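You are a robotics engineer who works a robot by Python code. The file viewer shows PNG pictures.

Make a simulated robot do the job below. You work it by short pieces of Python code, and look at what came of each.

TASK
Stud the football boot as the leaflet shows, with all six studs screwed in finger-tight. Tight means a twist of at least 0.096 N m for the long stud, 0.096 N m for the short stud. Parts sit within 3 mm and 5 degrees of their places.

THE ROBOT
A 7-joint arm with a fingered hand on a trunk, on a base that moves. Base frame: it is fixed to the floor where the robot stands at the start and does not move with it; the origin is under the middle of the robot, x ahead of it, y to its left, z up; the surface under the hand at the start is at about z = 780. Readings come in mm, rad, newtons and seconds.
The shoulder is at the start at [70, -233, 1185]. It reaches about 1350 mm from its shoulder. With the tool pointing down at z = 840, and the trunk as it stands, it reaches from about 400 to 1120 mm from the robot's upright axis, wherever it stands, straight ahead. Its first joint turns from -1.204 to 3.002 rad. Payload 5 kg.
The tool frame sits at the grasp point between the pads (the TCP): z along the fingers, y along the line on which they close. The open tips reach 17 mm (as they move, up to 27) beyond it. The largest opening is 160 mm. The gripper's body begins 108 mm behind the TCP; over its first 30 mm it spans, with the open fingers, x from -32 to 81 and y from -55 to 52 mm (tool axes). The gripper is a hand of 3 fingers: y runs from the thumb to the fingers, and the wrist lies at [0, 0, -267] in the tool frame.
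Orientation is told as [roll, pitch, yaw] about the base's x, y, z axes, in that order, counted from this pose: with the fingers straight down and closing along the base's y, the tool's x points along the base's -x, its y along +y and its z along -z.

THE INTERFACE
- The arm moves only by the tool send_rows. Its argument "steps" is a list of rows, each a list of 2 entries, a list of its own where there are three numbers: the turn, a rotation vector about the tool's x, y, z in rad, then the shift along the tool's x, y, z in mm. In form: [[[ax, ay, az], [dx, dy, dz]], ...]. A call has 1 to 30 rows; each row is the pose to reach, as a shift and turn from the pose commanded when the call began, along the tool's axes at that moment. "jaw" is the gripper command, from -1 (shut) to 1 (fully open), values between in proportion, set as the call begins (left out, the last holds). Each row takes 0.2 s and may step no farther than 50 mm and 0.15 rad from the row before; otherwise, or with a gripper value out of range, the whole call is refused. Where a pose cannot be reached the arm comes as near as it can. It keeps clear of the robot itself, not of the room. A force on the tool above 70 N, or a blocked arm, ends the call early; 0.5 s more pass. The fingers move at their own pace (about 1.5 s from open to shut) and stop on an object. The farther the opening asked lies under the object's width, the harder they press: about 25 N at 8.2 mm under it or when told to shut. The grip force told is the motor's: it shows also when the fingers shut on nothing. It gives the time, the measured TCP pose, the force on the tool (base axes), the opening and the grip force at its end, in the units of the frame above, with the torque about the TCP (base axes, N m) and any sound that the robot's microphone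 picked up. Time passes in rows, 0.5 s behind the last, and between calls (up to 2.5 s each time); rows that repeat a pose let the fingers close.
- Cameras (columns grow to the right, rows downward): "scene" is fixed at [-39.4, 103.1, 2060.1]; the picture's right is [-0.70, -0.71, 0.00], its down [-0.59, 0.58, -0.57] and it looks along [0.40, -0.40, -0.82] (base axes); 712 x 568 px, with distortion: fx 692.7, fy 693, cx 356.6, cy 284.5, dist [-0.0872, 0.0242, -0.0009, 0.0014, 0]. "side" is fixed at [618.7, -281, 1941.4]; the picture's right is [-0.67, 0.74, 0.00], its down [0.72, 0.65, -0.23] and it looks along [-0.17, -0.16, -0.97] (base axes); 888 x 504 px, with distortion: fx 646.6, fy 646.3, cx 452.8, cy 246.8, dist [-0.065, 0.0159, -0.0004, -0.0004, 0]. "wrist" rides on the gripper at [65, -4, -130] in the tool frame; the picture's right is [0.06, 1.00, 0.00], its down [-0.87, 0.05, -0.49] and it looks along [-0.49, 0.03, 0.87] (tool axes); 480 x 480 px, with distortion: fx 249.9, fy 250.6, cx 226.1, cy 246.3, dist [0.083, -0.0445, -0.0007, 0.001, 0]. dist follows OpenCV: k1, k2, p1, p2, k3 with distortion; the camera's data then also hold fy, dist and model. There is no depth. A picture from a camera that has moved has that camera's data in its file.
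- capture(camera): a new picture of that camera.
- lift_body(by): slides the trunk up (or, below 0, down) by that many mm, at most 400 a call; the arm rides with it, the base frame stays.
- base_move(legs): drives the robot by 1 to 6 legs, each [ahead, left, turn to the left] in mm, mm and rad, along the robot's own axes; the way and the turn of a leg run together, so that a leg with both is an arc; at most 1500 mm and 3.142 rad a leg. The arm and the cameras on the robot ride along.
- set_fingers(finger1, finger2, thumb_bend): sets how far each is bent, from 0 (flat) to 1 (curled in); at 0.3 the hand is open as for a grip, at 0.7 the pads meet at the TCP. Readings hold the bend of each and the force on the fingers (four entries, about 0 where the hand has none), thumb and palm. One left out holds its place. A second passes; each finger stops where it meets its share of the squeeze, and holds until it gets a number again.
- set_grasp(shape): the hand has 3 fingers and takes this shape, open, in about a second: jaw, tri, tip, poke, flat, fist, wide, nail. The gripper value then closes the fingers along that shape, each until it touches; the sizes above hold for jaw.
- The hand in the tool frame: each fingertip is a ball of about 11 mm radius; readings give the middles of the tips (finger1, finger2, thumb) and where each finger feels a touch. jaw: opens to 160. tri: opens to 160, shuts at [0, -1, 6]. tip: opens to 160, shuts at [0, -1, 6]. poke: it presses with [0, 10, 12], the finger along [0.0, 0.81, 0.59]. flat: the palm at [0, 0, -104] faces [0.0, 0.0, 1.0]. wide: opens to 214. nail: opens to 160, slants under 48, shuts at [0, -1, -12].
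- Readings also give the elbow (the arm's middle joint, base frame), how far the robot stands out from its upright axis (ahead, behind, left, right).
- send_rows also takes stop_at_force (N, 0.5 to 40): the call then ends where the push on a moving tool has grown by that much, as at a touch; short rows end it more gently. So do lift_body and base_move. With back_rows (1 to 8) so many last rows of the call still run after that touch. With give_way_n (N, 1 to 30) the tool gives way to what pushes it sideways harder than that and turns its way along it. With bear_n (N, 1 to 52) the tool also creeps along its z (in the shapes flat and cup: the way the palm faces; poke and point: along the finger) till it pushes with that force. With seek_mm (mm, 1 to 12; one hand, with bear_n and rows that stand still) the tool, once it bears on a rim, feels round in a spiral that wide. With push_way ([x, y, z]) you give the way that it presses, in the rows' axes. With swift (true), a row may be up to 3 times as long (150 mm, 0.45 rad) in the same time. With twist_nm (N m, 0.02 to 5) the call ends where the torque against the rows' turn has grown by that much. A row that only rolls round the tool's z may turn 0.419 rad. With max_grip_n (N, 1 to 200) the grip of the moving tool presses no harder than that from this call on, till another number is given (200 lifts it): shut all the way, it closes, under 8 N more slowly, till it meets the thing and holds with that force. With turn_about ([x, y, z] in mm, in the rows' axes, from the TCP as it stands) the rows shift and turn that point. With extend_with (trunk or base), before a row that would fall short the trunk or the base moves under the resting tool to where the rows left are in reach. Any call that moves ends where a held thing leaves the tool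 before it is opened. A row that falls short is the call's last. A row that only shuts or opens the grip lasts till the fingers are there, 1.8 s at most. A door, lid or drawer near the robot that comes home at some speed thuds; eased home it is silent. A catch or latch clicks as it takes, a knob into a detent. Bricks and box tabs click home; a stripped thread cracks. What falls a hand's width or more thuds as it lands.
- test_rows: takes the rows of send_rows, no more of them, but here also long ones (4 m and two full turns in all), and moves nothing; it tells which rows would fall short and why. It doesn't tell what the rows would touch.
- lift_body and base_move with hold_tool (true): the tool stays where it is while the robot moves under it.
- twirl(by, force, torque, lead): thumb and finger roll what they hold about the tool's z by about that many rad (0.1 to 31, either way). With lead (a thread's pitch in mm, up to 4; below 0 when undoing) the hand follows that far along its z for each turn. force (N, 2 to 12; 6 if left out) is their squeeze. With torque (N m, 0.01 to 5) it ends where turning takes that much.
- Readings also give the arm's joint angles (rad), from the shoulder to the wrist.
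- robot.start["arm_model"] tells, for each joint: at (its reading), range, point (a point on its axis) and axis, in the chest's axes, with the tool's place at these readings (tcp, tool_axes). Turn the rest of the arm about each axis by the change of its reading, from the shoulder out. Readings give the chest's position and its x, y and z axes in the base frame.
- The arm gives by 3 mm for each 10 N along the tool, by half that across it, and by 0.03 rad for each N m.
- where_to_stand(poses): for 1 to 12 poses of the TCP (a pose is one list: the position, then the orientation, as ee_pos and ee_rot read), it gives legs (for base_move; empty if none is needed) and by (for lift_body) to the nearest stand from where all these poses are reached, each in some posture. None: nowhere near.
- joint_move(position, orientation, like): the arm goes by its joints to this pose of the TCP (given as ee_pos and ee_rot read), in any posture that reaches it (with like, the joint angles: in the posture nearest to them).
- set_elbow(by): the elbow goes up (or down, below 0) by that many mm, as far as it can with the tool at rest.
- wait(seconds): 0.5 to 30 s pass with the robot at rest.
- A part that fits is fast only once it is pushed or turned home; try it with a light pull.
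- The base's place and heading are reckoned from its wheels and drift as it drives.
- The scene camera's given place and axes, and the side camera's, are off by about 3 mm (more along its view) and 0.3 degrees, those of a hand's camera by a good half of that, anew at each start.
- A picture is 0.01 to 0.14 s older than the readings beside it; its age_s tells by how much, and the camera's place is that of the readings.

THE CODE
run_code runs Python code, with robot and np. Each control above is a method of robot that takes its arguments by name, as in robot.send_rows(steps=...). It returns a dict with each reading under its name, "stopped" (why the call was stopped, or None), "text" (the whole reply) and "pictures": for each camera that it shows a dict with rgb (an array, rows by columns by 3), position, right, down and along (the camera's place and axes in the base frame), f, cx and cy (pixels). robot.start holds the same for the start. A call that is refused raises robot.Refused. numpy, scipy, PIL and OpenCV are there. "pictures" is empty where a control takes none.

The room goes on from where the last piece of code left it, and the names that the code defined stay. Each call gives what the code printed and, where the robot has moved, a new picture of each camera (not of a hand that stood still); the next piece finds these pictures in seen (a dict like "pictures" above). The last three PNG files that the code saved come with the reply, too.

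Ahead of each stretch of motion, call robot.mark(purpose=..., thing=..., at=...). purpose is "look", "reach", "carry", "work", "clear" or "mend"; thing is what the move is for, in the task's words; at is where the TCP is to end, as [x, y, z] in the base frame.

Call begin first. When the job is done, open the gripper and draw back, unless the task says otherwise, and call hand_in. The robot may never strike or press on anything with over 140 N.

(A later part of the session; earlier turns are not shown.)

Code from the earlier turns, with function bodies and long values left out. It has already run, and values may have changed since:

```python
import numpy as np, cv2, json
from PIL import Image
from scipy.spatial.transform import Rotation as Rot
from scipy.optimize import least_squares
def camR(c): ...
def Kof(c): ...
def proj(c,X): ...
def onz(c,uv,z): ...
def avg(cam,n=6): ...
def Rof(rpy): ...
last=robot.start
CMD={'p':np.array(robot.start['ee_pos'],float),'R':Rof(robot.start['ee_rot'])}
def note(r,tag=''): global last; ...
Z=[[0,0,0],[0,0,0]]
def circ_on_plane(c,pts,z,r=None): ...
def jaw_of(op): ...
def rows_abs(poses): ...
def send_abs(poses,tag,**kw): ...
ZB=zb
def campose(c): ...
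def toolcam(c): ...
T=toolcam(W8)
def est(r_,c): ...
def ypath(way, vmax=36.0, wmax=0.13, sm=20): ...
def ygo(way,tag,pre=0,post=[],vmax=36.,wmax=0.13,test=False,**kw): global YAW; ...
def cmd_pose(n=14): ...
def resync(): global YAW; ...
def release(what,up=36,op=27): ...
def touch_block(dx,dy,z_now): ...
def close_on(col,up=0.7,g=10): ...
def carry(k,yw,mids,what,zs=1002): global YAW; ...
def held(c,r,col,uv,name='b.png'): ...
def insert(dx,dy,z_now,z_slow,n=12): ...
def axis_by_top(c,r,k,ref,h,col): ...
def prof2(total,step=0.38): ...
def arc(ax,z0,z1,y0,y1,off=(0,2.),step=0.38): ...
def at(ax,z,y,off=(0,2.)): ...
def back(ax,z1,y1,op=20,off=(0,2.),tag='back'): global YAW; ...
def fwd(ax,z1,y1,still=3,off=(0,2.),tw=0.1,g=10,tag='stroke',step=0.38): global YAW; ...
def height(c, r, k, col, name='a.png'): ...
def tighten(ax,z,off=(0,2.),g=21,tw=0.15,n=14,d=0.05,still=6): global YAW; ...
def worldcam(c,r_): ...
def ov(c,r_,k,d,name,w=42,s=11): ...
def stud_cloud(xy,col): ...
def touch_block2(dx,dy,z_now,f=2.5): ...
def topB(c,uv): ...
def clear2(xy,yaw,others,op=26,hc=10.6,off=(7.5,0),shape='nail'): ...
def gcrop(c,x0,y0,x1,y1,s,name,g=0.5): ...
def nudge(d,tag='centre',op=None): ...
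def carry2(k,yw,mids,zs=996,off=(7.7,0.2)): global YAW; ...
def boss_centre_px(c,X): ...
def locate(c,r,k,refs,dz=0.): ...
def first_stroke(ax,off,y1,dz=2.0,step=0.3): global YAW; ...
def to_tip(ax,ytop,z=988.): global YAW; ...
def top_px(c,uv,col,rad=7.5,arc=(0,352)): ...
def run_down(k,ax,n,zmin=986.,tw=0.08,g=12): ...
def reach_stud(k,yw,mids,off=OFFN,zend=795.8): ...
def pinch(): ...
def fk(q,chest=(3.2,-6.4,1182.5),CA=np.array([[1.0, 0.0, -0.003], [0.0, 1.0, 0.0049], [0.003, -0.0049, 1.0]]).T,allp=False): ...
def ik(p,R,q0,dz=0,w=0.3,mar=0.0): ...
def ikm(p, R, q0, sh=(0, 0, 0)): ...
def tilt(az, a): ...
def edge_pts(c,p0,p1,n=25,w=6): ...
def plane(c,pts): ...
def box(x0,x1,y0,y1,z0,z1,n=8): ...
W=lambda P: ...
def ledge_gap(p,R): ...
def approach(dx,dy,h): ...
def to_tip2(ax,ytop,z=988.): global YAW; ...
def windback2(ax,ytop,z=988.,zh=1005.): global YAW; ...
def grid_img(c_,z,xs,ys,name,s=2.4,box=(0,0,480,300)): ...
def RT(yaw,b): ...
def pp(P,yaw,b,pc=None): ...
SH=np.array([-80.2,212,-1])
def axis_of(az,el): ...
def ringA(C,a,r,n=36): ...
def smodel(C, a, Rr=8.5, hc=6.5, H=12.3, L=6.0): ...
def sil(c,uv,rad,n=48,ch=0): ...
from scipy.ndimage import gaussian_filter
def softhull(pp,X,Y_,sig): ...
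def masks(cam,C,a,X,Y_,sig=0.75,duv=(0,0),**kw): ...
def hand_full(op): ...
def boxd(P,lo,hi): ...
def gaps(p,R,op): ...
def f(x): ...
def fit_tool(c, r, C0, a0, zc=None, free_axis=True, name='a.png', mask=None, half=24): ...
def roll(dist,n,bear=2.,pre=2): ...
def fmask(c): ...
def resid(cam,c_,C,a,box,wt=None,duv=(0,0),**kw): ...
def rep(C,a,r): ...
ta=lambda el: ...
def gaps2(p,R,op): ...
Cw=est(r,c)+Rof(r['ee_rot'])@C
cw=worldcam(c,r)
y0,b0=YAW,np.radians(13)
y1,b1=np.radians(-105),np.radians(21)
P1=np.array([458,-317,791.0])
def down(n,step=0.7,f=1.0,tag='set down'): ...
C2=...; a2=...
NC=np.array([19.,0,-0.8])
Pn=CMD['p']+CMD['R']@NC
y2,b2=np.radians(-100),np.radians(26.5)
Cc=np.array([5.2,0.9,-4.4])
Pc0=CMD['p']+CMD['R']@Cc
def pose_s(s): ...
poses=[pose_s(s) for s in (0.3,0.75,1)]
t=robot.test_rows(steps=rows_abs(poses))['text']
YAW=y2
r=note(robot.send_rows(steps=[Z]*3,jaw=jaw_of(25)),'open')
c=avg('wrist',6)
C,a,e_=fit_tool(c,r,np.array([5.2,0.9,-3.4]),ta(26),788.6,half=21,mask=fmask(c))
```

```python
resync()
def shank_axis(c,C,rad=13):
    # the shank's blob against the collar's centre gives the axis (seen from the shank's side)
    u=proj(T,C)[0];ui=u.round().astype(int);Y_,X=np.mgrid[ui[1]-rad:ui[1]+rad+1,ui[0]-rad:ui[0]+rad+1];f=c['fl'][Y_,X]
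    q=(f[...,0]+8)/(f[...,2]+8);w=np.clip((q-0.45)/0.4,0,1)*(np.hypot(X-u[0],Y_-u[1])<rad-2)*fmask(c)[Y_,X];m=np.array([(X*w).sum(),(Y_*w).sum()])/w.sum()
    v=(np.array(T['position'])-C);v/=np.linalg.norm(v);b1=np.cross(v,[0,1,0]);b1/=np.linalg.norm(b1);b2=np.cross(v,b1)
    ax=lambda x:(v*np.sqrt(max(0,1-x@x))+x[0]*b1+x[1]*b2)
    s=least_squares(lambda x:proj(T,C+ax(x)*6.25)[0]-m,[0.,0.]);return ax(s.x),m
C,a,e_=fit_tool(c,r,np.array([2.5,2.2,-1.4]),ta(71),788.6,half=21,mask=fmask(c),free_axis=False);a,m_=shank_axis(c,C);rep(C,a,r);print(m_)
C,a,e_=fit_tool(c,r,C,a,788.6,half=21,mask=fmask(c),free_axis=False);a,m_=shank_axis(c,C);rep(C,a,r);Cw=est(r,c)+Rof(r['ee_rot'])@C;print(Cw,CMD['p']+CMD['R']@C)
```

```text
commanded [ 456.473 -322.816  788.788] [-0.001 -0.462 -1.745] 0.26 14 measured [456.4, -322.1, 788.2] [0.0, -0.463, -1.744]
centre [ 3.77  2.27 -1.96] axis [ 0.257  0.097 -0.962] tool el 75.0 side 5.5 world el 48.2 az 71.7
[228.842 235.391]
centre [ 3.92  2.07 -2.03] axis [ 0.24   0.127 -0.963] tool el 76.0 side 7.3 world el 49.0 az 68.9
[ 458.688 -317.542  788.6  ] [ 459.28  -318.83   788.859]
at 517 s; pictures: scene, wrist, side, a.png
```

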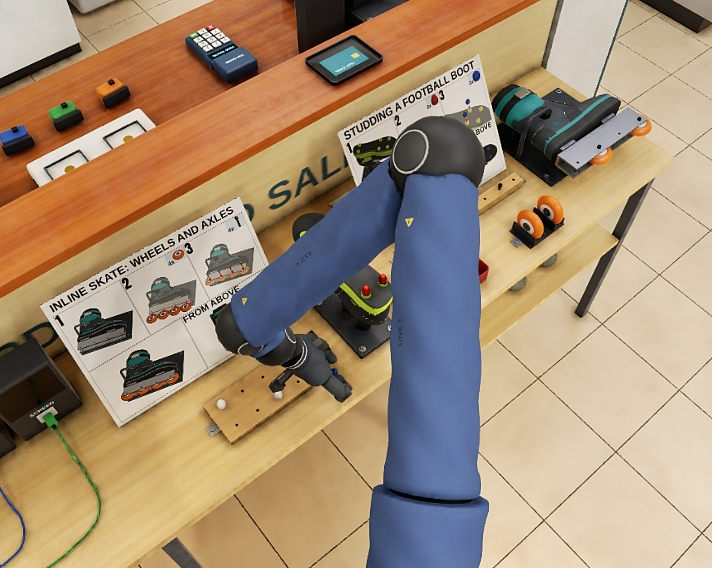

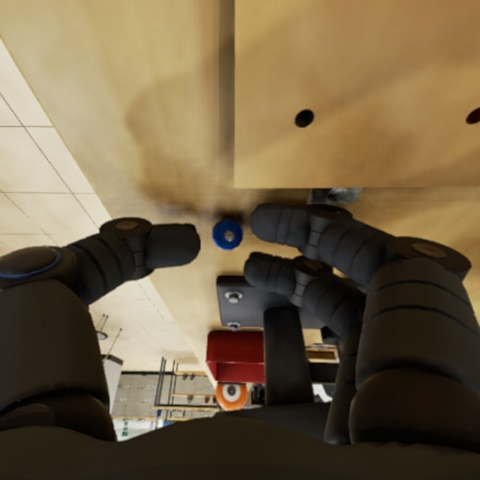

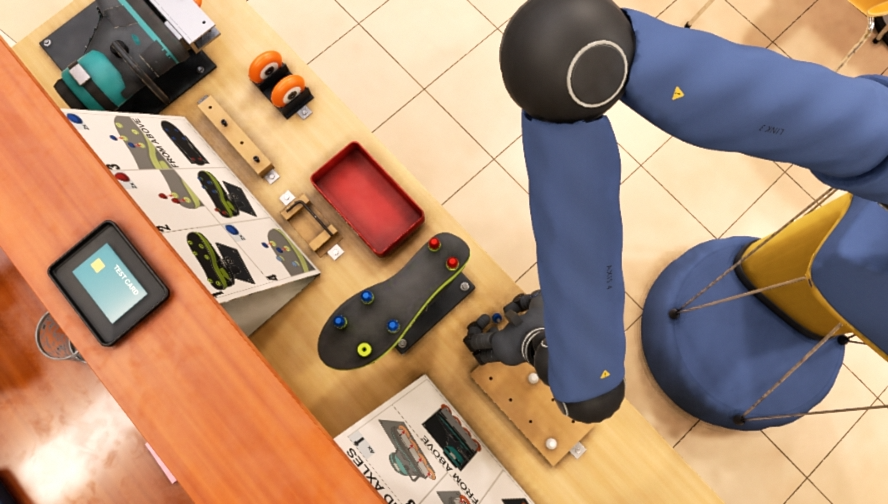

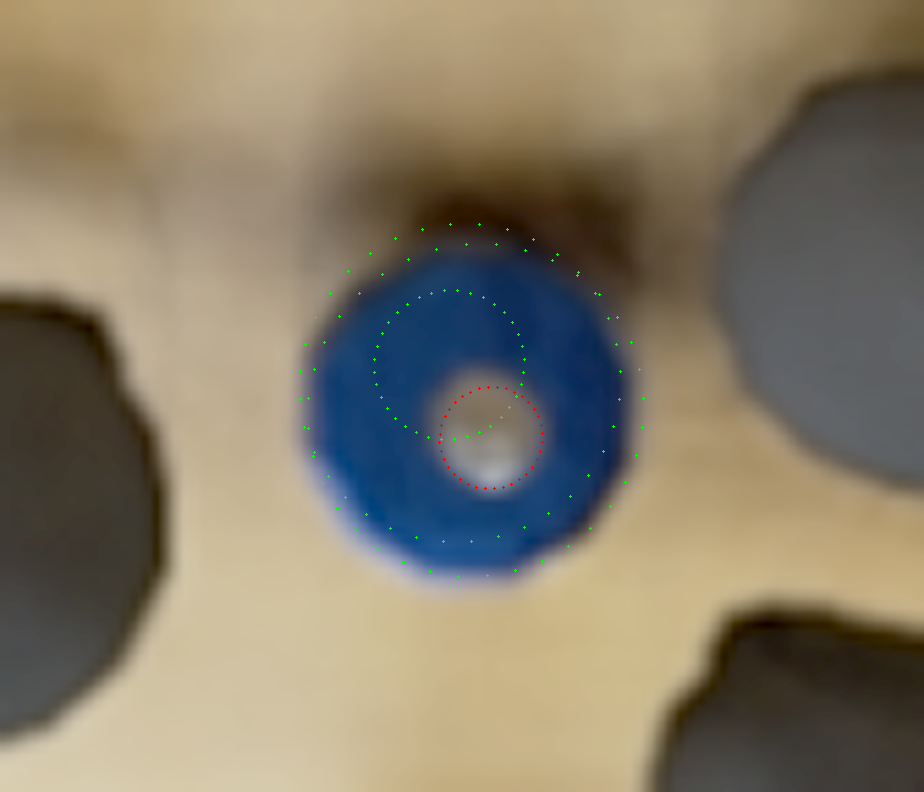

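```python
cw=worldcam(c,r)
hp_=sil(c,(304,118),9.3,ch=0);print('hole',circ_on_plane(cw,hp_,ZB))
Pw=np.array([459.0,-318.5,788.8]);Cs=CMD['R'].T@(Pw-CMD['p']);Cb=np.array([9.0,-0.3,-2.0]);y3,b3=np.radians(-110),np.radians(-8)
ss=np.cumsum([0.4,0.8,1,1,1,1,0.8,0.4]);ss/=ss[-1]
poses=[pp(Pw+[0,0,1.2*np.sin(np.pi*s)],y2+(y3-y2)*s,b2+(b3-b2)*s,Cs+(Cb-Cs)*[s,min(1,3*s),s]) for s in ss]
print(gaps(*poses[-1],25));t=robot.test_rows(steps=rows_abs(poses))['text'];assert 'every row is in reach' in t,t
robot.mark(purpose="mend",thing="pinch the fallen short blue stud anew",at=[round(float(v),1) for v in poses[-1][0]])
r=send_abs(poses,'swing');YAW=y3
c=avg('wrist',6);a0=CMD['R'].T@axis_of(np.radians(70),np.radians(45))
C,a,e_=fit_tool(c,r,Cb,a0,788.7,half=21,mask=fmask(c),free_axis=False);a,m_=shank_axis(c,C);rep(C,a,r);print(est(r,c),est(r,c)+Rof(r['ee_rot'])@C)
```

```text
hole (array([ 490.551, -252.71 ,    2.833]), np.float64(0.036147241462308785))
{'boot': 6, 'plate': 19, 'table': 5, 'block': 12, 'white': 100, 'leaflet': 90}
swing | t 518.5 stop: None | pos [456.6, -326.8, 785.3] rot [0.0, 0.14, -1.923] | F [-0.2, -0.5, -0.3] T [0.02, 0.03, 0.01] | open 24.3 grip 0.1
     j7 2.59 tips [[14.4, 22.9, -10.5], [-15.4, 23.5, -11.7], [0.1, -24.2, -12.6]] ff [0.0, 0.1, 0.1, 0.0, 0.1, 0.0] None 
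centre [ 6.95  1.03 -2.6 ] axis [ 0.809  0.003 -0.588] tool el 36.0 side 0.2 world el 44.0 az 69.6
[ 455.597 -325.686  785.157] [ 458.815 -319.926  788.7  ]
at 519 s; pictures: scene, wrist, side, a.png
```

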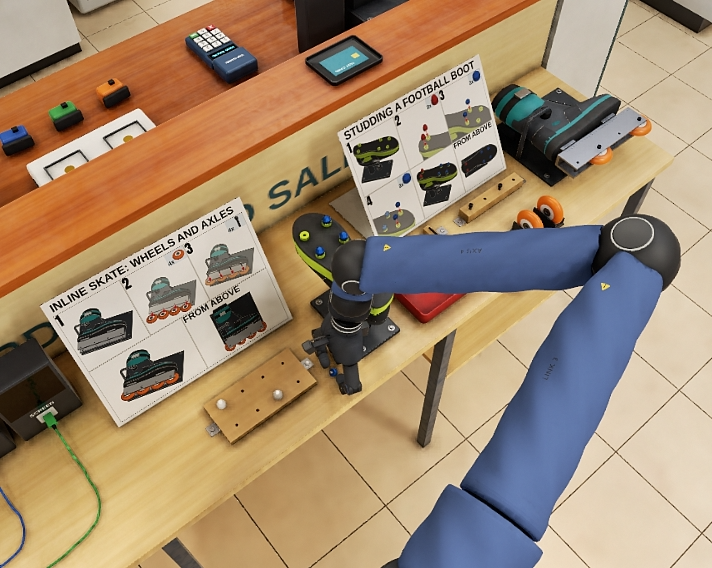

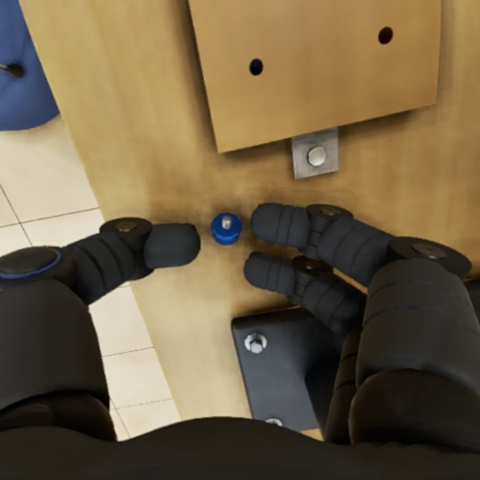

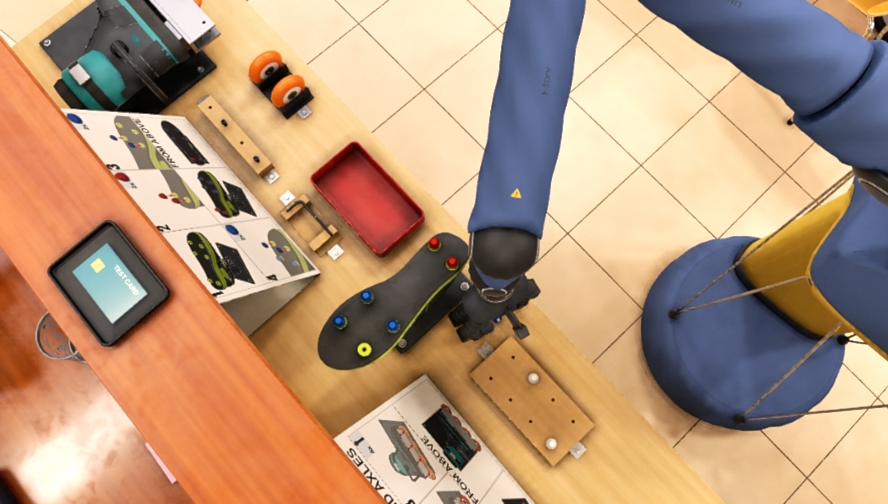

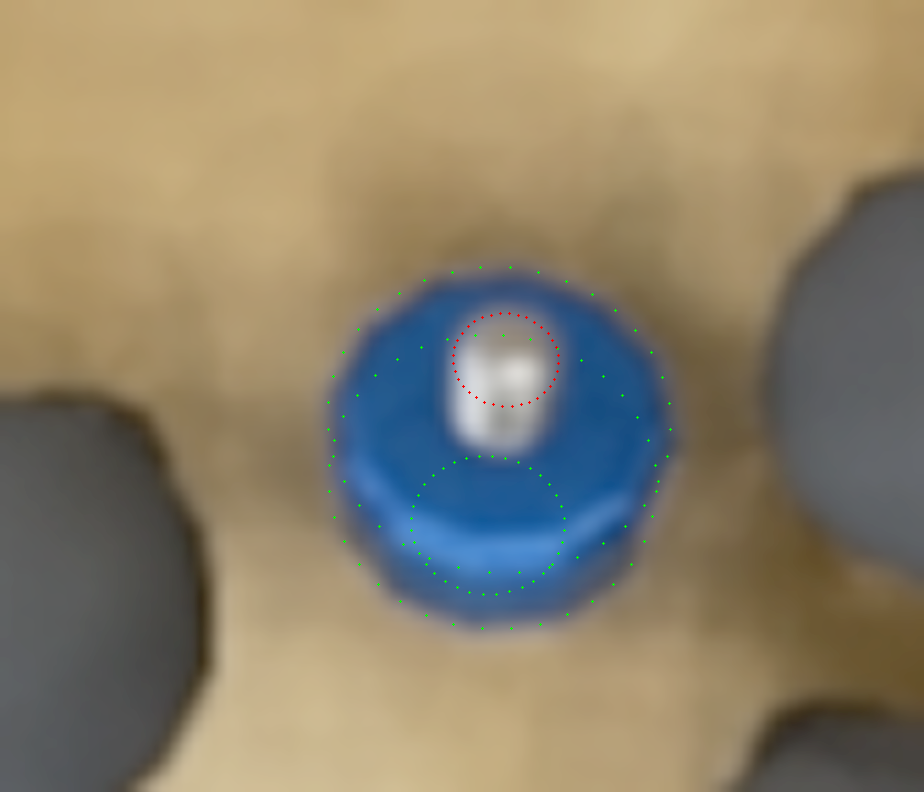

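```python
r=nudge([-2.2,1.0,0.1])
c=avg('wrist',6);C,a,e_=fit_tool(c,r,Cb,a,787.8,half=21,mask=fmask(c),free_axis=False);a,m_=shank_axis(c,C);rep(C,a,r);print(est(r,c),est(r,c)+Rof(r['ee_rot'])@C)
```

```text
centre | t 519.2 stop: None | pos [456.6, -329.6, 784.4] rot [0.0, 0.14, -1.923] | F [0.6, 0.0, -0.1] T [0.01, -0.02, 0.02] | open 24.3 grip 0.0
centre [ 9.14 -0.3  -1.46] axis [ 0.806  0.001 -0.592] tool el 36.3 side 0.1 world el 44.3 az 69.7
[ 456.351 -328.96   785.077] [ 459.125 -320.551  787.8  ]
at 519 s; pictures: scene, wrist, side, a.png
```

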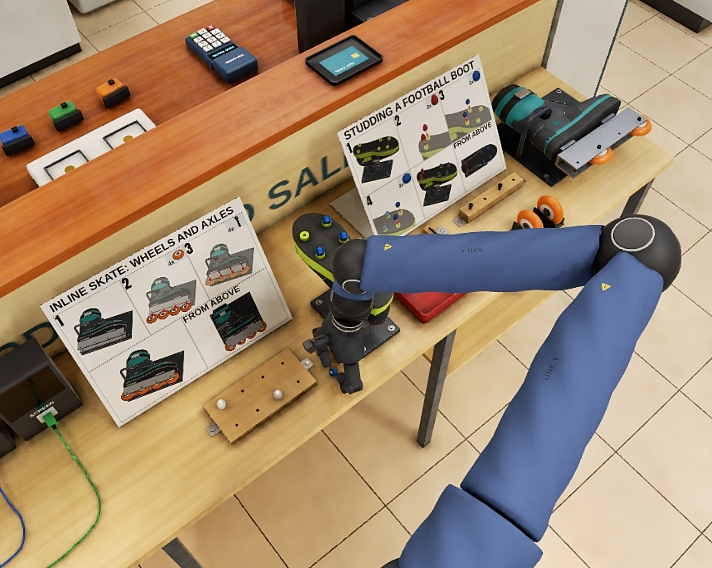

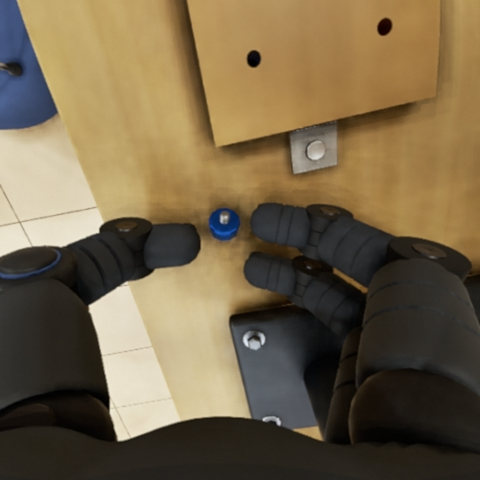

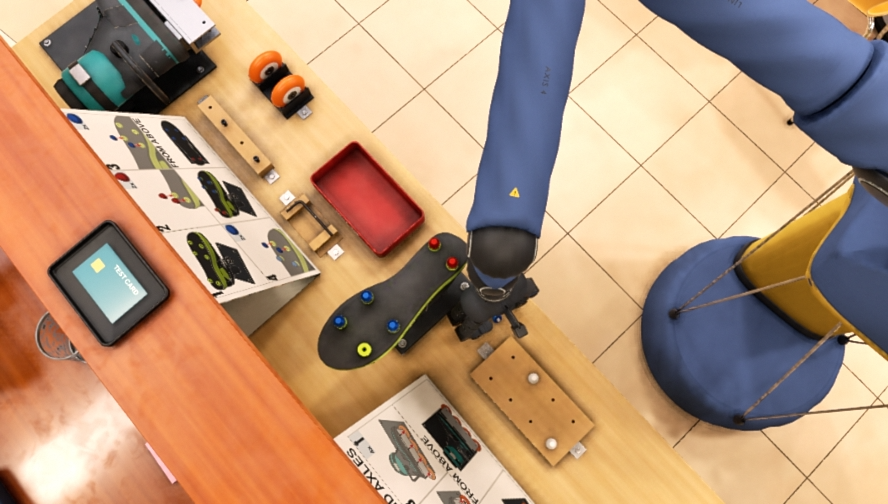

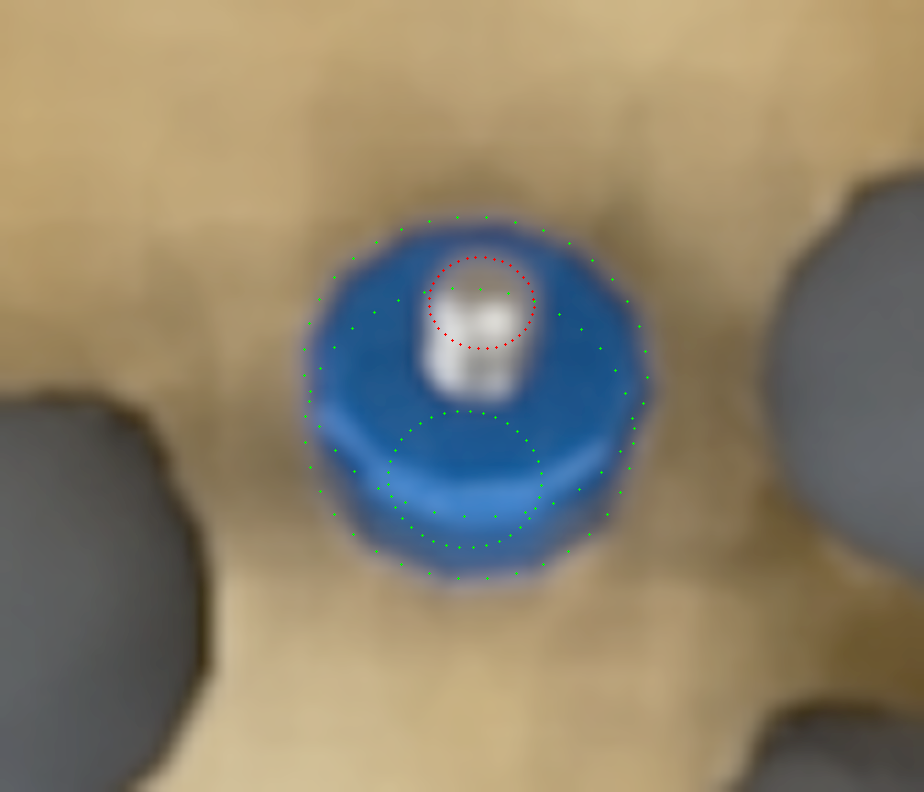

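```python
r=note(robot.send_rows(steps=[Z]*5,jaw=-1,max_grip_n=5),'close');print(r['fingertips'],r['finger forces'],r.get('touch'))
def track(r,C,a,zc=None):
    c=avg('wrist',6)
    for i in range(2):
        C,a,e_=fit_tool(c,r,C,a,zc,half=21,mask=fmask(c),free_axis=False);a,m_=shank_axis(c,C,rad=15)
    rep(C,a,r);print('tcp',est(r,c),'stud',est(r,c)+Rof(r['ee_rot'])@C);return c,C,a
c,C,a=track(r,C,a,788.0)
```

```text
close | t 521.0 stop: None | pos [456.7, -329.5, 784.6] rot [0.0, 0.137, -1.92] | F [-1.0, 0.6, 0.5] T [0.0, 0.03, 0.0] | open 5.2 grip 5.5
[[15.4, 15.5, -11.2], [-14.6, 9.6, -12.3], [0.1, -16.2, -12.1]] [4.7, 0.0, 0.1, 0.0, 5.0, 0.0] [[10.3, 7.6, -4.5], None, [6.9, -10.8, -1.0]]
centre [ 9.23 -1.43 -1.47] axis [ 0.859  0.018 -0.512] tool el 30.8 side 1.1 world el 38.6 az 68.6
tcp [ 456.444 -328.889  785.287] stud [ 458.155 -319.996  788.   ]
at 521 s; pictures: scene, wrist, side, a.png
```

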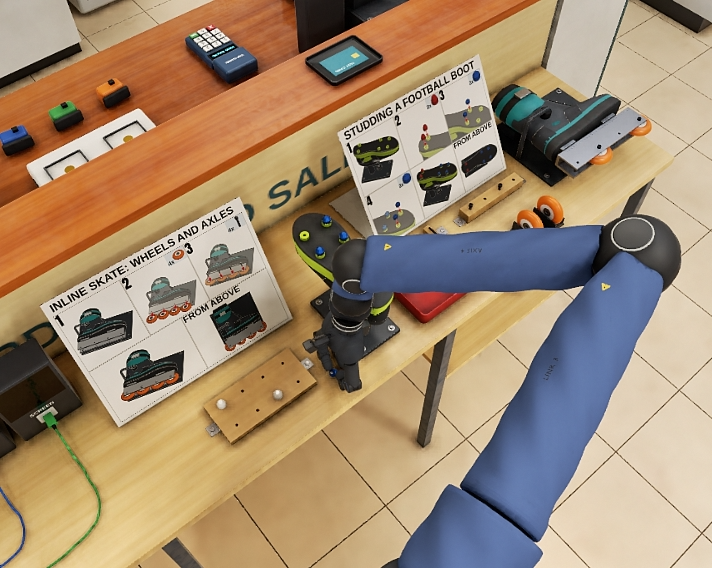

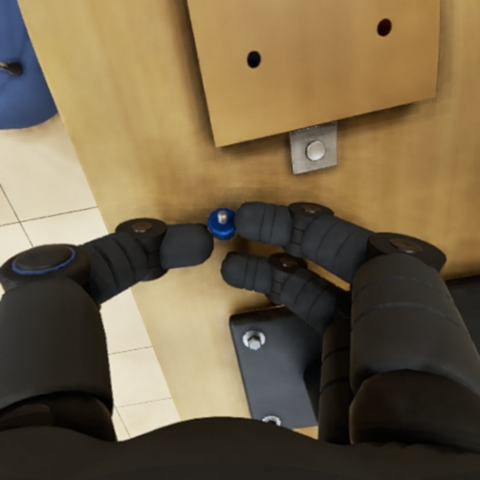

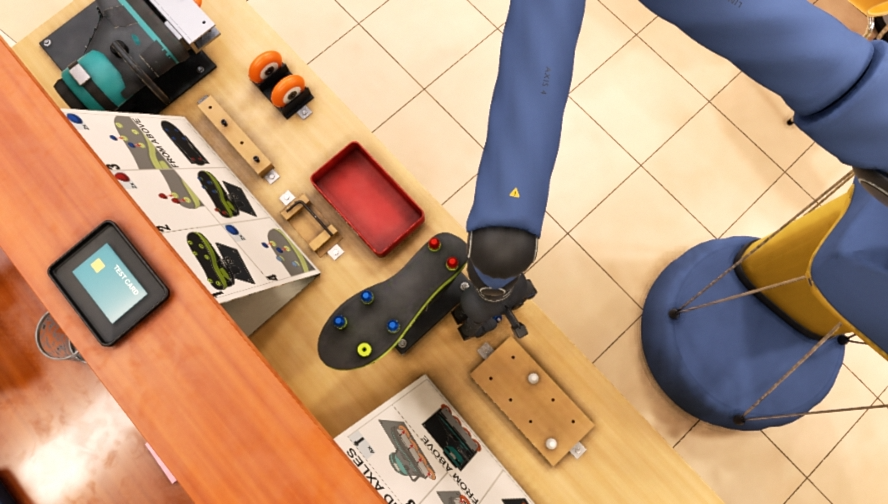

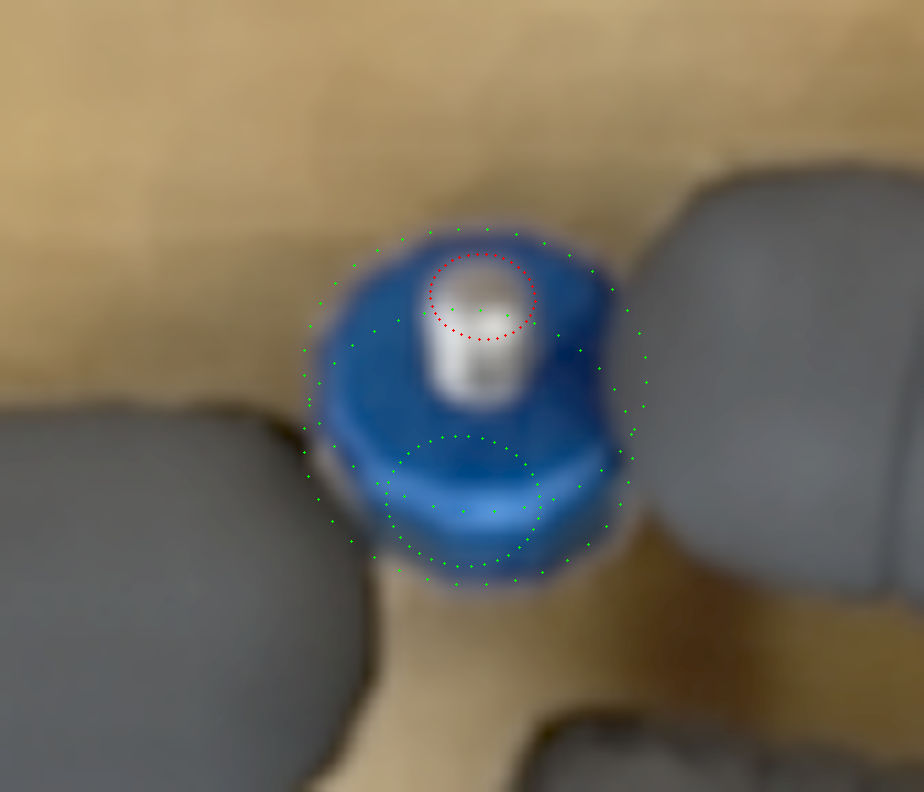

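```python
resync();Pc0=CMD['p']+CMD['R']@C;hd=np.array([np.cos(y3+np.pi),np.sin(y3+np.pi),0]);b4=np.radians(1)
poses=[pp(Pc0+hd*9*s+[0,0,0.4*min(1,2*s)],y3,b3+(b4-b3)*min(1,1.6*s),C) for s in np.linspace(0,1,9)[1:]]
robot.mark(purpose="mend",thing="roll the fallen short blue stud round in the pinch",at=[round(float(v),1) for v in poses[-1][0]])
dn=CMD['R'].T@[0,0,-1.]
r=note(robot.send_rows(steps=rows_abs(poses),bear_n=2.,push_way=[float(v) for v in dn]),'roll');print(r['fingertips'],r['finger forces'],r.get('touch'))
c,C,a=track(r,C+[-1,0,-1],ta(20),788.7)
```

```text
commanded [ 456.286 -329.31   784.991] [-0.001  0.139 -1.92 ] 0.25 14 measured [456.7, -329.5, 784.6] [0.0, 0.137, -1.92]
roll | t 522.9 stop: None | pos [460.2, -320.5, 786.9] rot [-0.004, -0.016, -1.922] | F [-0.5, -0.5, 2.5] T [-0.01, 0.0, 0.0] | open 5.3 grip 4.9
[[15.4, 15.5, -11.2], [-14.6, 9.6, -12.3], [-0.4, -17.1, -13.2]] [5.4, 0.0, 0.0, 0.1, 5.4, 0.1] [[10.2, 8.0, -4.2], None, [6.9, -9.3, -1.9]]
centre [ 9.14 -1.4  -2.12] axis [ 0.889  0.048 -0.456] tool el 27.1 side 2.7 world el 26.2 az 66.7
tcp [ 459.182 -320.114  786.725] stud [ 461.033 -311.024  788.7  ]
at 523 s; pictures: scene, wrist, side, a.png
```

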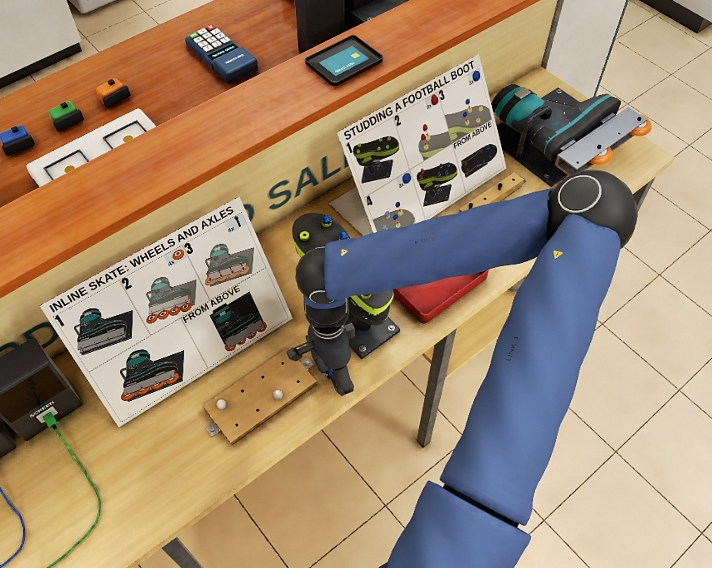

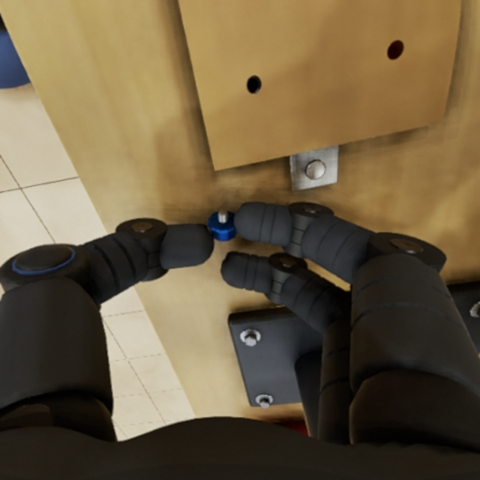

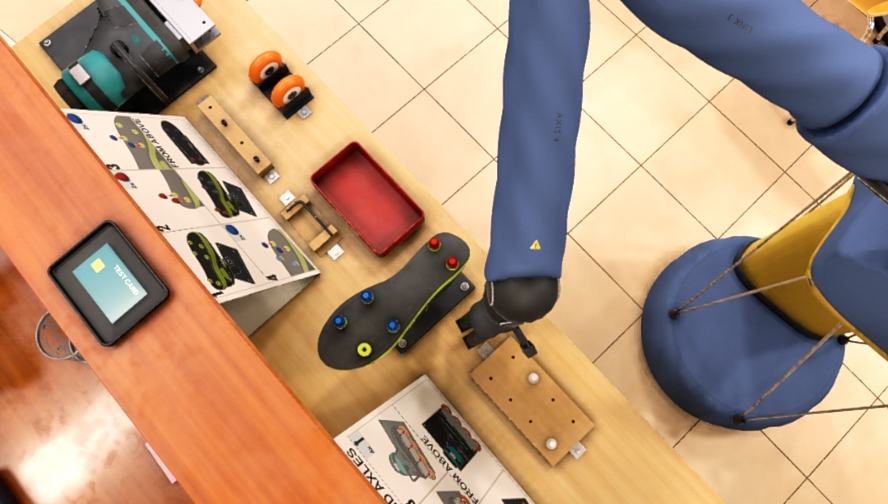

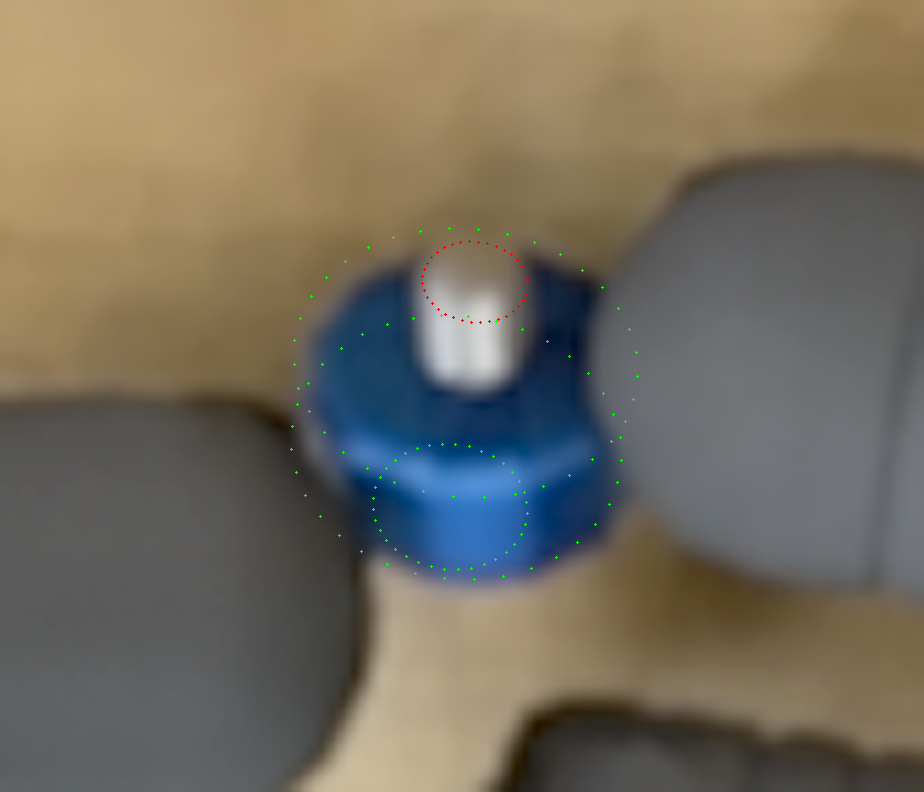

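```python
from scipy.optimize import minimize
_rc={}
def rays_for(box,ss=4):
    if (box,ss) not in _rc:
        x0,y0,x1,y1=box;yy,xx=np.mgrid[0:(y1-y0)*ss,0:(x1-x0)*ss];uv=np.stack([x0+(xx+.5)/ss-.5,y0+(yy+.5)/ss-.5],-1).reshape(-1,1,2)
        p=cv2.undistortPoints(uv.astype(float),Kof(T),np.array(T['dist'],float)).reshape(-1,2);d=np.c_[p,np.ones(len(p))]@camR(T);_rc[(box,ss)]=d/np.linalg.norm(d,axis=1)[:,None]
    return _rc[(box,ss)]
PROF=dict(R=8.35,ch=0.9,hc=6.8,H=12.2,rt=4.1,L=5.7,rs=2.5)
def cast(C,a,box,ss=4,G=PROF):
    D=rays_for(box,ss);b1=np.cross(a,[0.02,1,0.01]);b1/=np.linalg.norm(b1);M=np.array([b1,np.cross(-a,b1),-a])
    o=M@(np.array(T['position'])-(C+a*3.4));d=D@M.T   # z up the stud from its underside
    pr=[(0,-G['L']),(G['rs'],-G['L']),(G['rs'],0),(G['R']-G['ch'],0),(G['R'],G['ch']),(G['R'],G['hc']),(G['rt'],G['H']),(0,G['H'])]
    tb=np.full(len(d),np.inf);lab=np.full(len(d),-1)
    for k,((r0,z0),(r1,z1)) in enumerate(zip(pr[:-1],pr[1:])):
        if abs(z1-z0)<1e-9:
            t=(z0-o[2])/d[:,2];rr=np.hypot(o[0]+t*d[:,0],o[1]+t*d[:,1]);cand=[np.where((rr>=min(r0,r1))&(rr<=max(r0,r1)),t,np.inf)]
        else:
            s=(r1-r0)/(z1-z0);q=r0+s*(o[2]-z0);A=d[:,0]**2+d[:,1]**2-(s*d[:,2])**2;B=o[0]*d[:,0]+o[1]*d[:,1]-q*s*d[:,2];Cq=o[0]**2+o[1]**2-q*q;ds=B*B-A*Cq;sq=np.sqrt(np.maximum(ds,0));cand=[]
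            for sg in (-1,1):
                t=(-B+sg*sq)/A;z=o[2]+t*d[:,2];cand.append(np.where((ds>0)&(z>=z0)&(z<=z1),t,np.inf))
        for t in cand: m=t<tb;tb[m]=t[m];lab[m]=k
    tt=np.where(lab>=0,tb,0);lat=(o[1]+tt*d[:,1])/np.maximum(np.hypot(o[0]+tt*d[:,0],o[1]+tt*d[:,1]),1e-6)
    return lab,lat
def shade_res(c,C,a,box,w,ss=4,G=PROF,ret=False):
    x0,y0,x1,y1=box;h,wd=y1-y0,x1-x0;lab,lat=cast(C,a,box,ss,G);yy,xx=np.mgrid[0:h*ss,0:wd*ss];xn=(xx.ravel()/ss-wd/2)/15;yn=(yy.ravel()/ss-h/2)/15
    bg=lab<0;F=[bg*xn**i*yn**j for i in range(4) for j in range(4-i)]
    for k in range(7):
        m=lab==k;F+=[m*1.]+([m*lat,m*lat**2] if k in (1,3,4,5) else [m*xn])
    A=np.array(F,np.float32).reshape(-1,h,ss,wd,ss).mean((2,4));A=gaussian_filter(A,(0,0.62,0.62),mode='nearest').reshape(len(F),-1).T.astype(float)
    v=c['fl'][y0:y1,x0:x1].reshape(-1,3);Aw=A*w[:,None];co=np.linalg.solve(Aw.T@Aw+1e-3*np.eye(len(F)),Aw.T@(v*w[:,None]))
    return (A@co).reshape(h,wd,3) if ret else ((A@co-v)*w[:,None]).ravel()
def track2(r,C0,els,zc=None,c=None,name='a.png'):
    c=avg('wrist',6) if c is None else c;u=proj(T,C0)[0].round().astype(int);box=(int(u[0]-22),int(u[1]-23),int(u[0]+22),int(u[1]+23));w=fmask(c)[box[1]:box[3],box[0]:box[2]].ravel()
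    up=Rof(r['ee_rot']).T@[0,0,1.];e=est(r,c)
    def par(x):
        z=C0[2] if zc is None else (zc-e[2]-up[0]*x[0]-up[1]*x[1])/up[2];el,sd=x[2]*0.1,x[3]*0.1
        return np.array([x[0],x[1],z]),np.array([np.cos(el)*np.cos(sd),np.sin(sd),-np.sin(el)*np.cos(sd)])
    f=lambda x:shade_res(c,*par(x),box,w);best=None
    for el in els:
        s=least_squares(f,[C0[0],C0[1],np.radians(el)*10,0],jac=lambda x:np.stack([(f(x+0.12*d)-f(x-0.12*d))/0.24 for d in np.eye(4)],1),loss='soft_l1',f_scale=12,max_nfev=14)
        print('  start',el,'->',round(np.degrees(s.x[2]*0.1),1),round(s.cost))
        if best is None or s.cost<best.cost: best=s
    C,a=par(best.x);rep(C,a,r);print('tcp',e,'stud',e+Rof(r['ee_rot'])@C)
    im=np.concatenate([c['fl'][box[1]:box[3],box[0]:box[2]],shade_res(c,C,a,box,w,ret=True)*w.reshape(46,44,1)],1)
    if name: Image.fromarray((255*(np.clip(cv2.resize(im,None,fx=11,fy=11,interpolation=cv2.INTER_CUBIC),0,255)/255)**0.6).astype(np.uint8)).save(name)
    return c,C,a
import time;t0=time.time();c,C,a=track2(r,np.array([8.5,-1.2,-2.1]),[15,25],788.7,c=c);print(time.time()-t0)
```

```text
start 15 -> 18.9 116457
  start 25 -> 19.7 117035
centre [ 9.09 -0.82 -2.12] axis [ 0.945 -0.052 -0.324] tool el 18.9 side -3.0 world el 18.0 az 72.9
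tcp [ 459.182 -320.114  786.725] stud [ 461.557 -311.263  788.7  ]
4.8659889698028564
at 523 s; pictures: a.png
```

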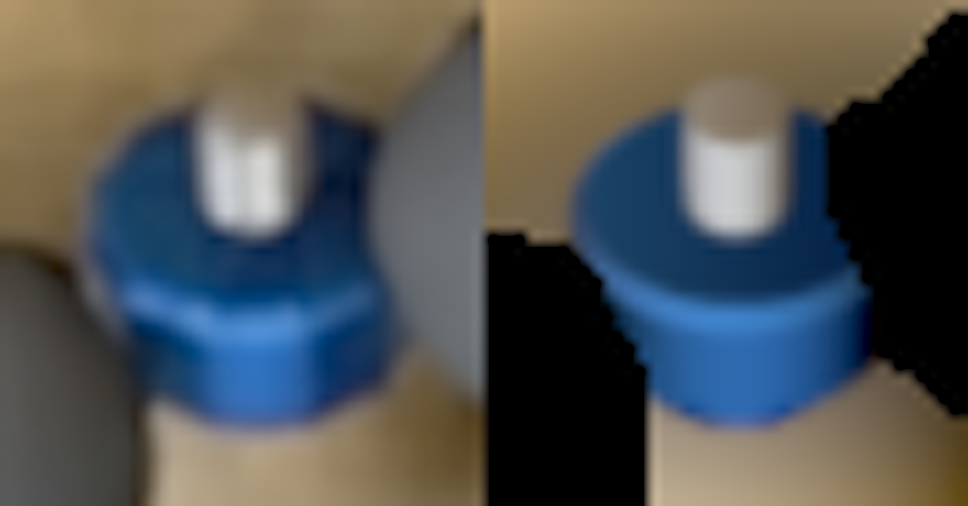

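```python
resync()
r=roll(10,7,pre=0)
c,C,a=track2(r,C+[-0.5,0,0],[5,-10],788.3)
```

```text
commanded [ 459.387 -321.123  785.943] [ 0.001 -0.018 -1.919] 0.26 14 measured [460.2, -320.5, 786.9] [-0.004, -0.016, -1.922]
roll | t 524.6 stop: None | pos [463.6, -311.6, 786.4] rot [-0.004, -0.016, -1.922] | F [0.4, -0.9, 1.4] T [-0.02, -0.02, 0.02] | open 5.2 grip 4.9
[[15.4, 15.5, -11.2], [-14.6, 9.6, -12.3], [-0.4, -17.1, -13.2]] [5.3, 0.0, 0.0, 0.0, 5.5, 0.0] [[9.8, 8.6, -3.8], None, [5.8, -9.0, -2.7]]
  start 5 -> 8.2 117836
  start -10 -> 7.1 118287
centre [ 9.03 -0.5  -2.17] axis [ 0.986 -0.09  -0.142] tool el 8.2 side -5.2 world el 7.3 az 75.0
tcp [ 462.528 -310.716  786.269] stud [ 465.182 -302.031  788.3  ]
at 525 s; pictures: scene, wrist, side, a.png
```

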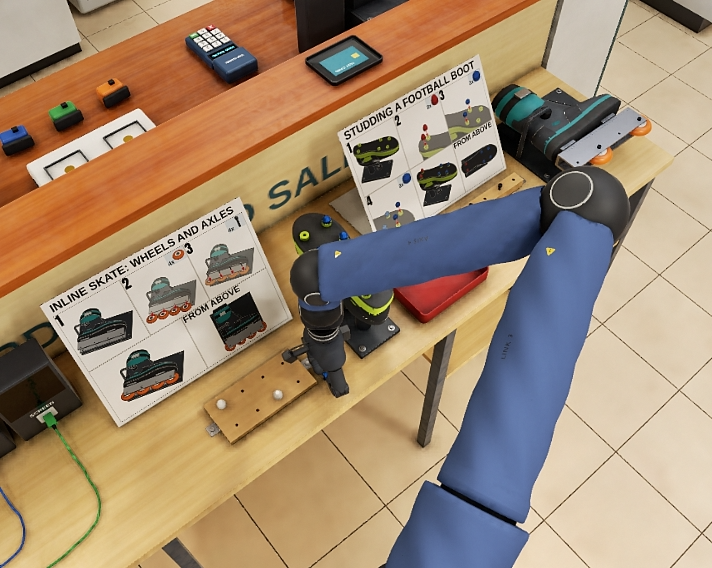

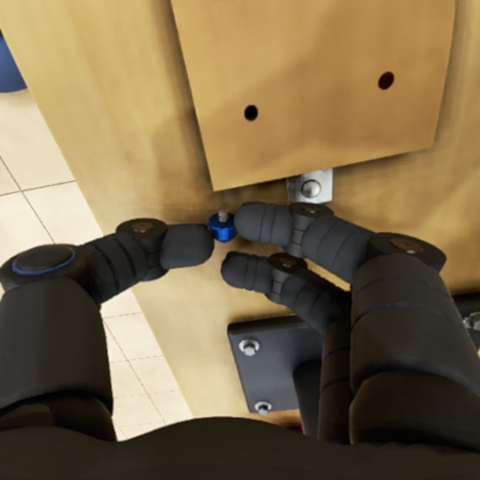

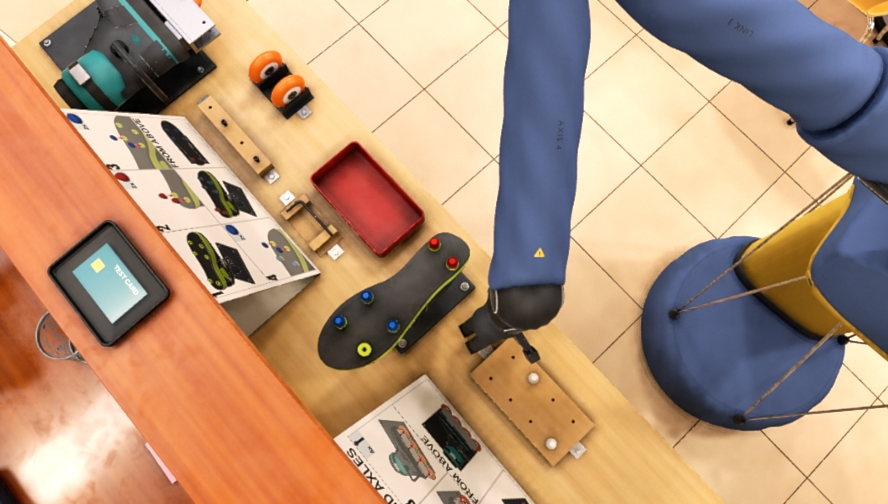

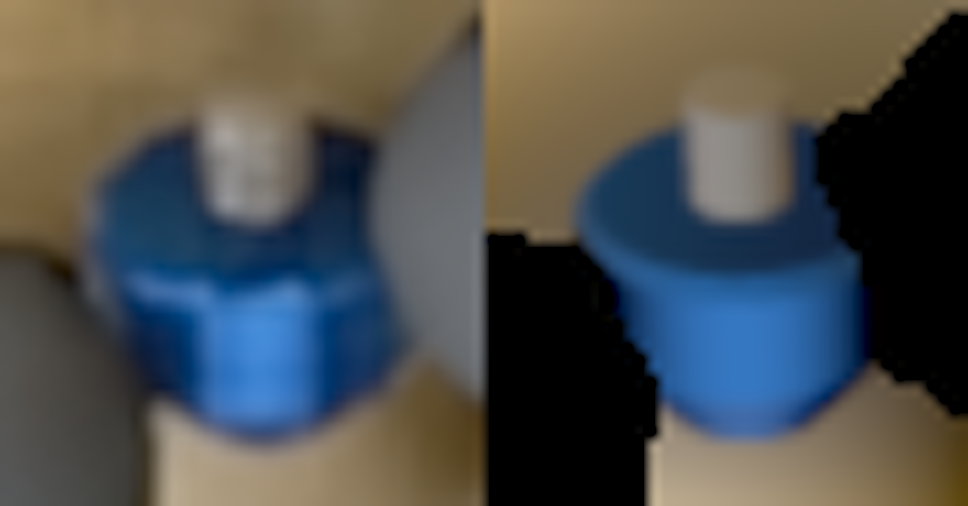

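```python
resync();Pc0=CMD['p']+CMD['R']@C;print(Pc0)
from scipy.interpolate import PchipInterpolator
def spath(keys,C,vmax=22.,wmax=0.135):
    K=np.array(keys,float);s=np.linspace(0,1,400);Q=PchipInterpolator(K[:,0],K[:,1:])(s*K[-1,0]);ps=[pp(q[:3],np.radians(q[3]),np.radians(q[4]),C) for q in Q]
    d=[max(np.linalg.norm(b[0]-a[0])/vmax,np.linalg.norm(Rot.from_matrix(a[1].T@b[1]).as_rotvec())/wmax)+1e-9 for a,b in zip(ps[:-1],ps[1:])];L=np.r_[0,np.cumsum(d)]
    n=int(np.ceil(L[-1]+1.9));w=np.ones(n)
    if n>=4: w[0]=w[-1]=0.35;w[1]=w[-2]=0.7
    out=[np.array([np.interp(l,L,Q[:,j]) for j in range(5)]) for l in np.cumsum(w)/w.sum()*L[-1]]
    return [pp(q[:3],np.radians(q[3]),np.radians(q[4]),C) for q in out]
S1_=np.array([528,-129,ZB+8.6+3.5])
poses=spath([[0,*Pc0,-110,1],[0.1,Pc0[0],Pc0[1]-1,815,-104,1],[0.3,482,-262,832,-65,1],[0.65,515,-175,832,5,4],[0.88,527,-134,824,40,11],[1,*S1_,45,14]],C)
t=robot.test_rows(steps=rows_abs(poses))['text'];print(len(poses),t)
for k in ('boot','block','white','leaflet'): print(k,[gaps(*q,17)[k] for q in poses])
print(np.round([q[0]+q[1]@C for q in poses[:5]]))
for s_ in (0,15,30,37): print(s_,gaps(*pp(S1_-[0.707*s_,0.707*s_,3.5],np.radians(45),np.radians(14),C),17))
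```

```text
commanded [ 462.858 -311.737  785.774] [ 0.001 -0.017 -1.92 ] 0.28 14 measured [463.6, -311.6, 786.4] [-0.004, -0.016, -1.922]
[ 465.481 -303.041  787.794]
23 every row is in reach
fingertips at the last pose, as now bent (base frame): [[511.0, -124.0, 813.0], [536.0, -107.0, 821.0], [544.0, -136.0, 819.0]]
boot [48, 51, 55, 64, 73, 82, 87, 92, 99, 104, 108, 114, 121, 129, 139, 149, 159, 171, 183, 195, 199, 197, 196]
block [1, 16, 26, 31, 34, 35, 36, 36, 36, 36, 36, 36, 36, 36, 36, 36, 36, 36, 34, 32, 28, 18, 10]
white [82, 83, 80, 71, 62, 53, 44, 36, 30, 25, 23, 23, 25, 26, 25, 28, 33, 37, 33, 31, 29, 23, 18]
leaflet [91, 98, 102, 101, 99, 98, 98, 98, 99, 99, 99, 100, 102, 104, 104, 105, 105, 99, 93, 88, 83, 77, 73]
[[ 465. -304.  795.]
 [ 465. -304.  811.]
 [ 467. -300.  821.]
 [ 470. -292.  825.]
 [ 474. -283.  829.]]
0 {'boot': 196, 'plate': 204, 'table': 20, 'block': 6, 'white': 16, 'leaflet': 71}
15 {'boot': 185, 'plate': 194, 'table': 20, 'block': 6, 'white': 27, 'leaflet': 79}
30 {'boot': 174, 'plate': 184, 'table': 20, 'block': 6, 'white': 32, 'leaflet': 87}
37 {'boot': 169, 'plate': 179, 'table': 20, 'block': 6, 'white': 25, 'leaflet': 91}
at 525 s; pictures: scene, wrist, side
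```

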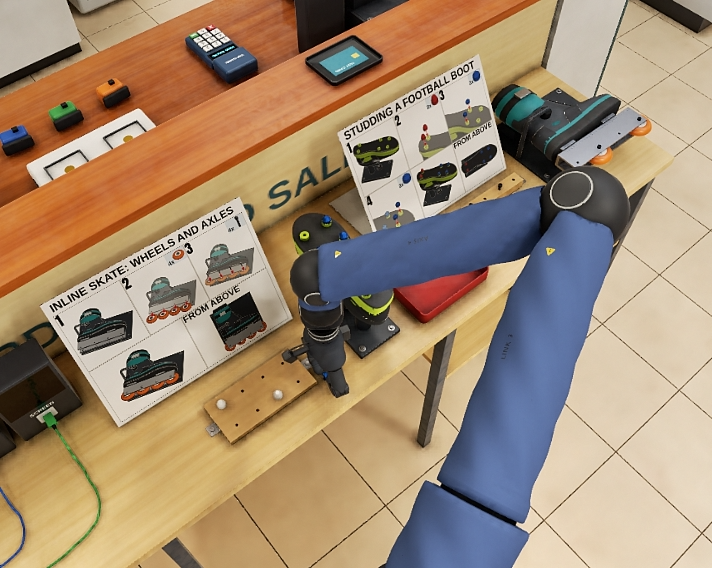

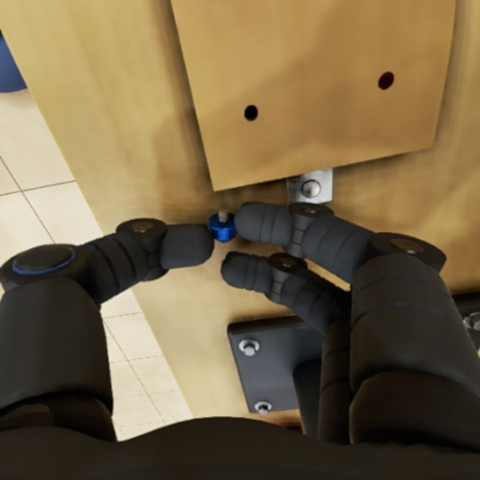

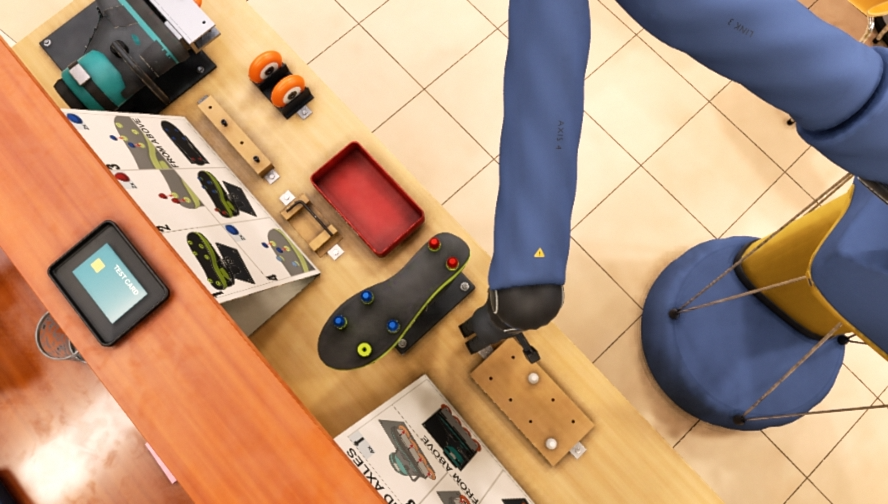

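```python
poses=[pp(Pc0+[0,0,2.5],YAW,np.radians(1),C)]+spath([[0,*(Pc0+[0,0,2.5]),-110,1],[0.1,Pc0[0],Pc0[1]-1,815,-104,1],[0.3,482,-262,832,-65,1],[0.65,515,-175,832,5,7],[0.88,527,-134,824,40,17],[1,*S1_,45,20]],C)
t=robot.test_rows(steps=rows_abs(poses))['text'];assert 'every row is in reach' in t,t
robot.mark(purpose="mend",thing="take the fallen short blue stud to the block to stand it upright",at=[round(float(v),1) for v in poses[-1][0]])
r=send_abs(poses,'to block');YAW=np.radians(45);print(r['joint angles'])
c,C,a=track2(r,C,[8],None)
```

```text
to block | t 529.9 stop: None | pos [534.1, -122.1, 807.2] rot [-0.002, -0.351, 0.786] | F [-0.1, -0.1, -0.4] T [0.0, -0.04, -0.02] | open 4.8 grip 4.9
     j7 0.265 tips [[15.5, 13.5, -11.6], [-14.6, 9.6, -12.3], [-0.2, -17.2, -11.7]] ff [4.4, 0.0, 0.1, 0.1, 4.2, 0.0] [[10.1, 7.5, -2.6], None, [5.7, -9.4, -2.1]] 
[-0.745, 2.182, 0.356, 2.281, -0.595, -0.058, 0.265]
  start 8 -> 11.1 149454
centre [ 9.   -1.12 -2.17] axis [ 0.979 -0.069 -0.193] tool el 11.1 side -4.0 world el -8.9 az -131.0
tcp [ 535.321 -122.417  807.199] stud [ 529.61  -129.708  806.15 ]
at 530 s; pictures: scene, wrist, side, a.png
```

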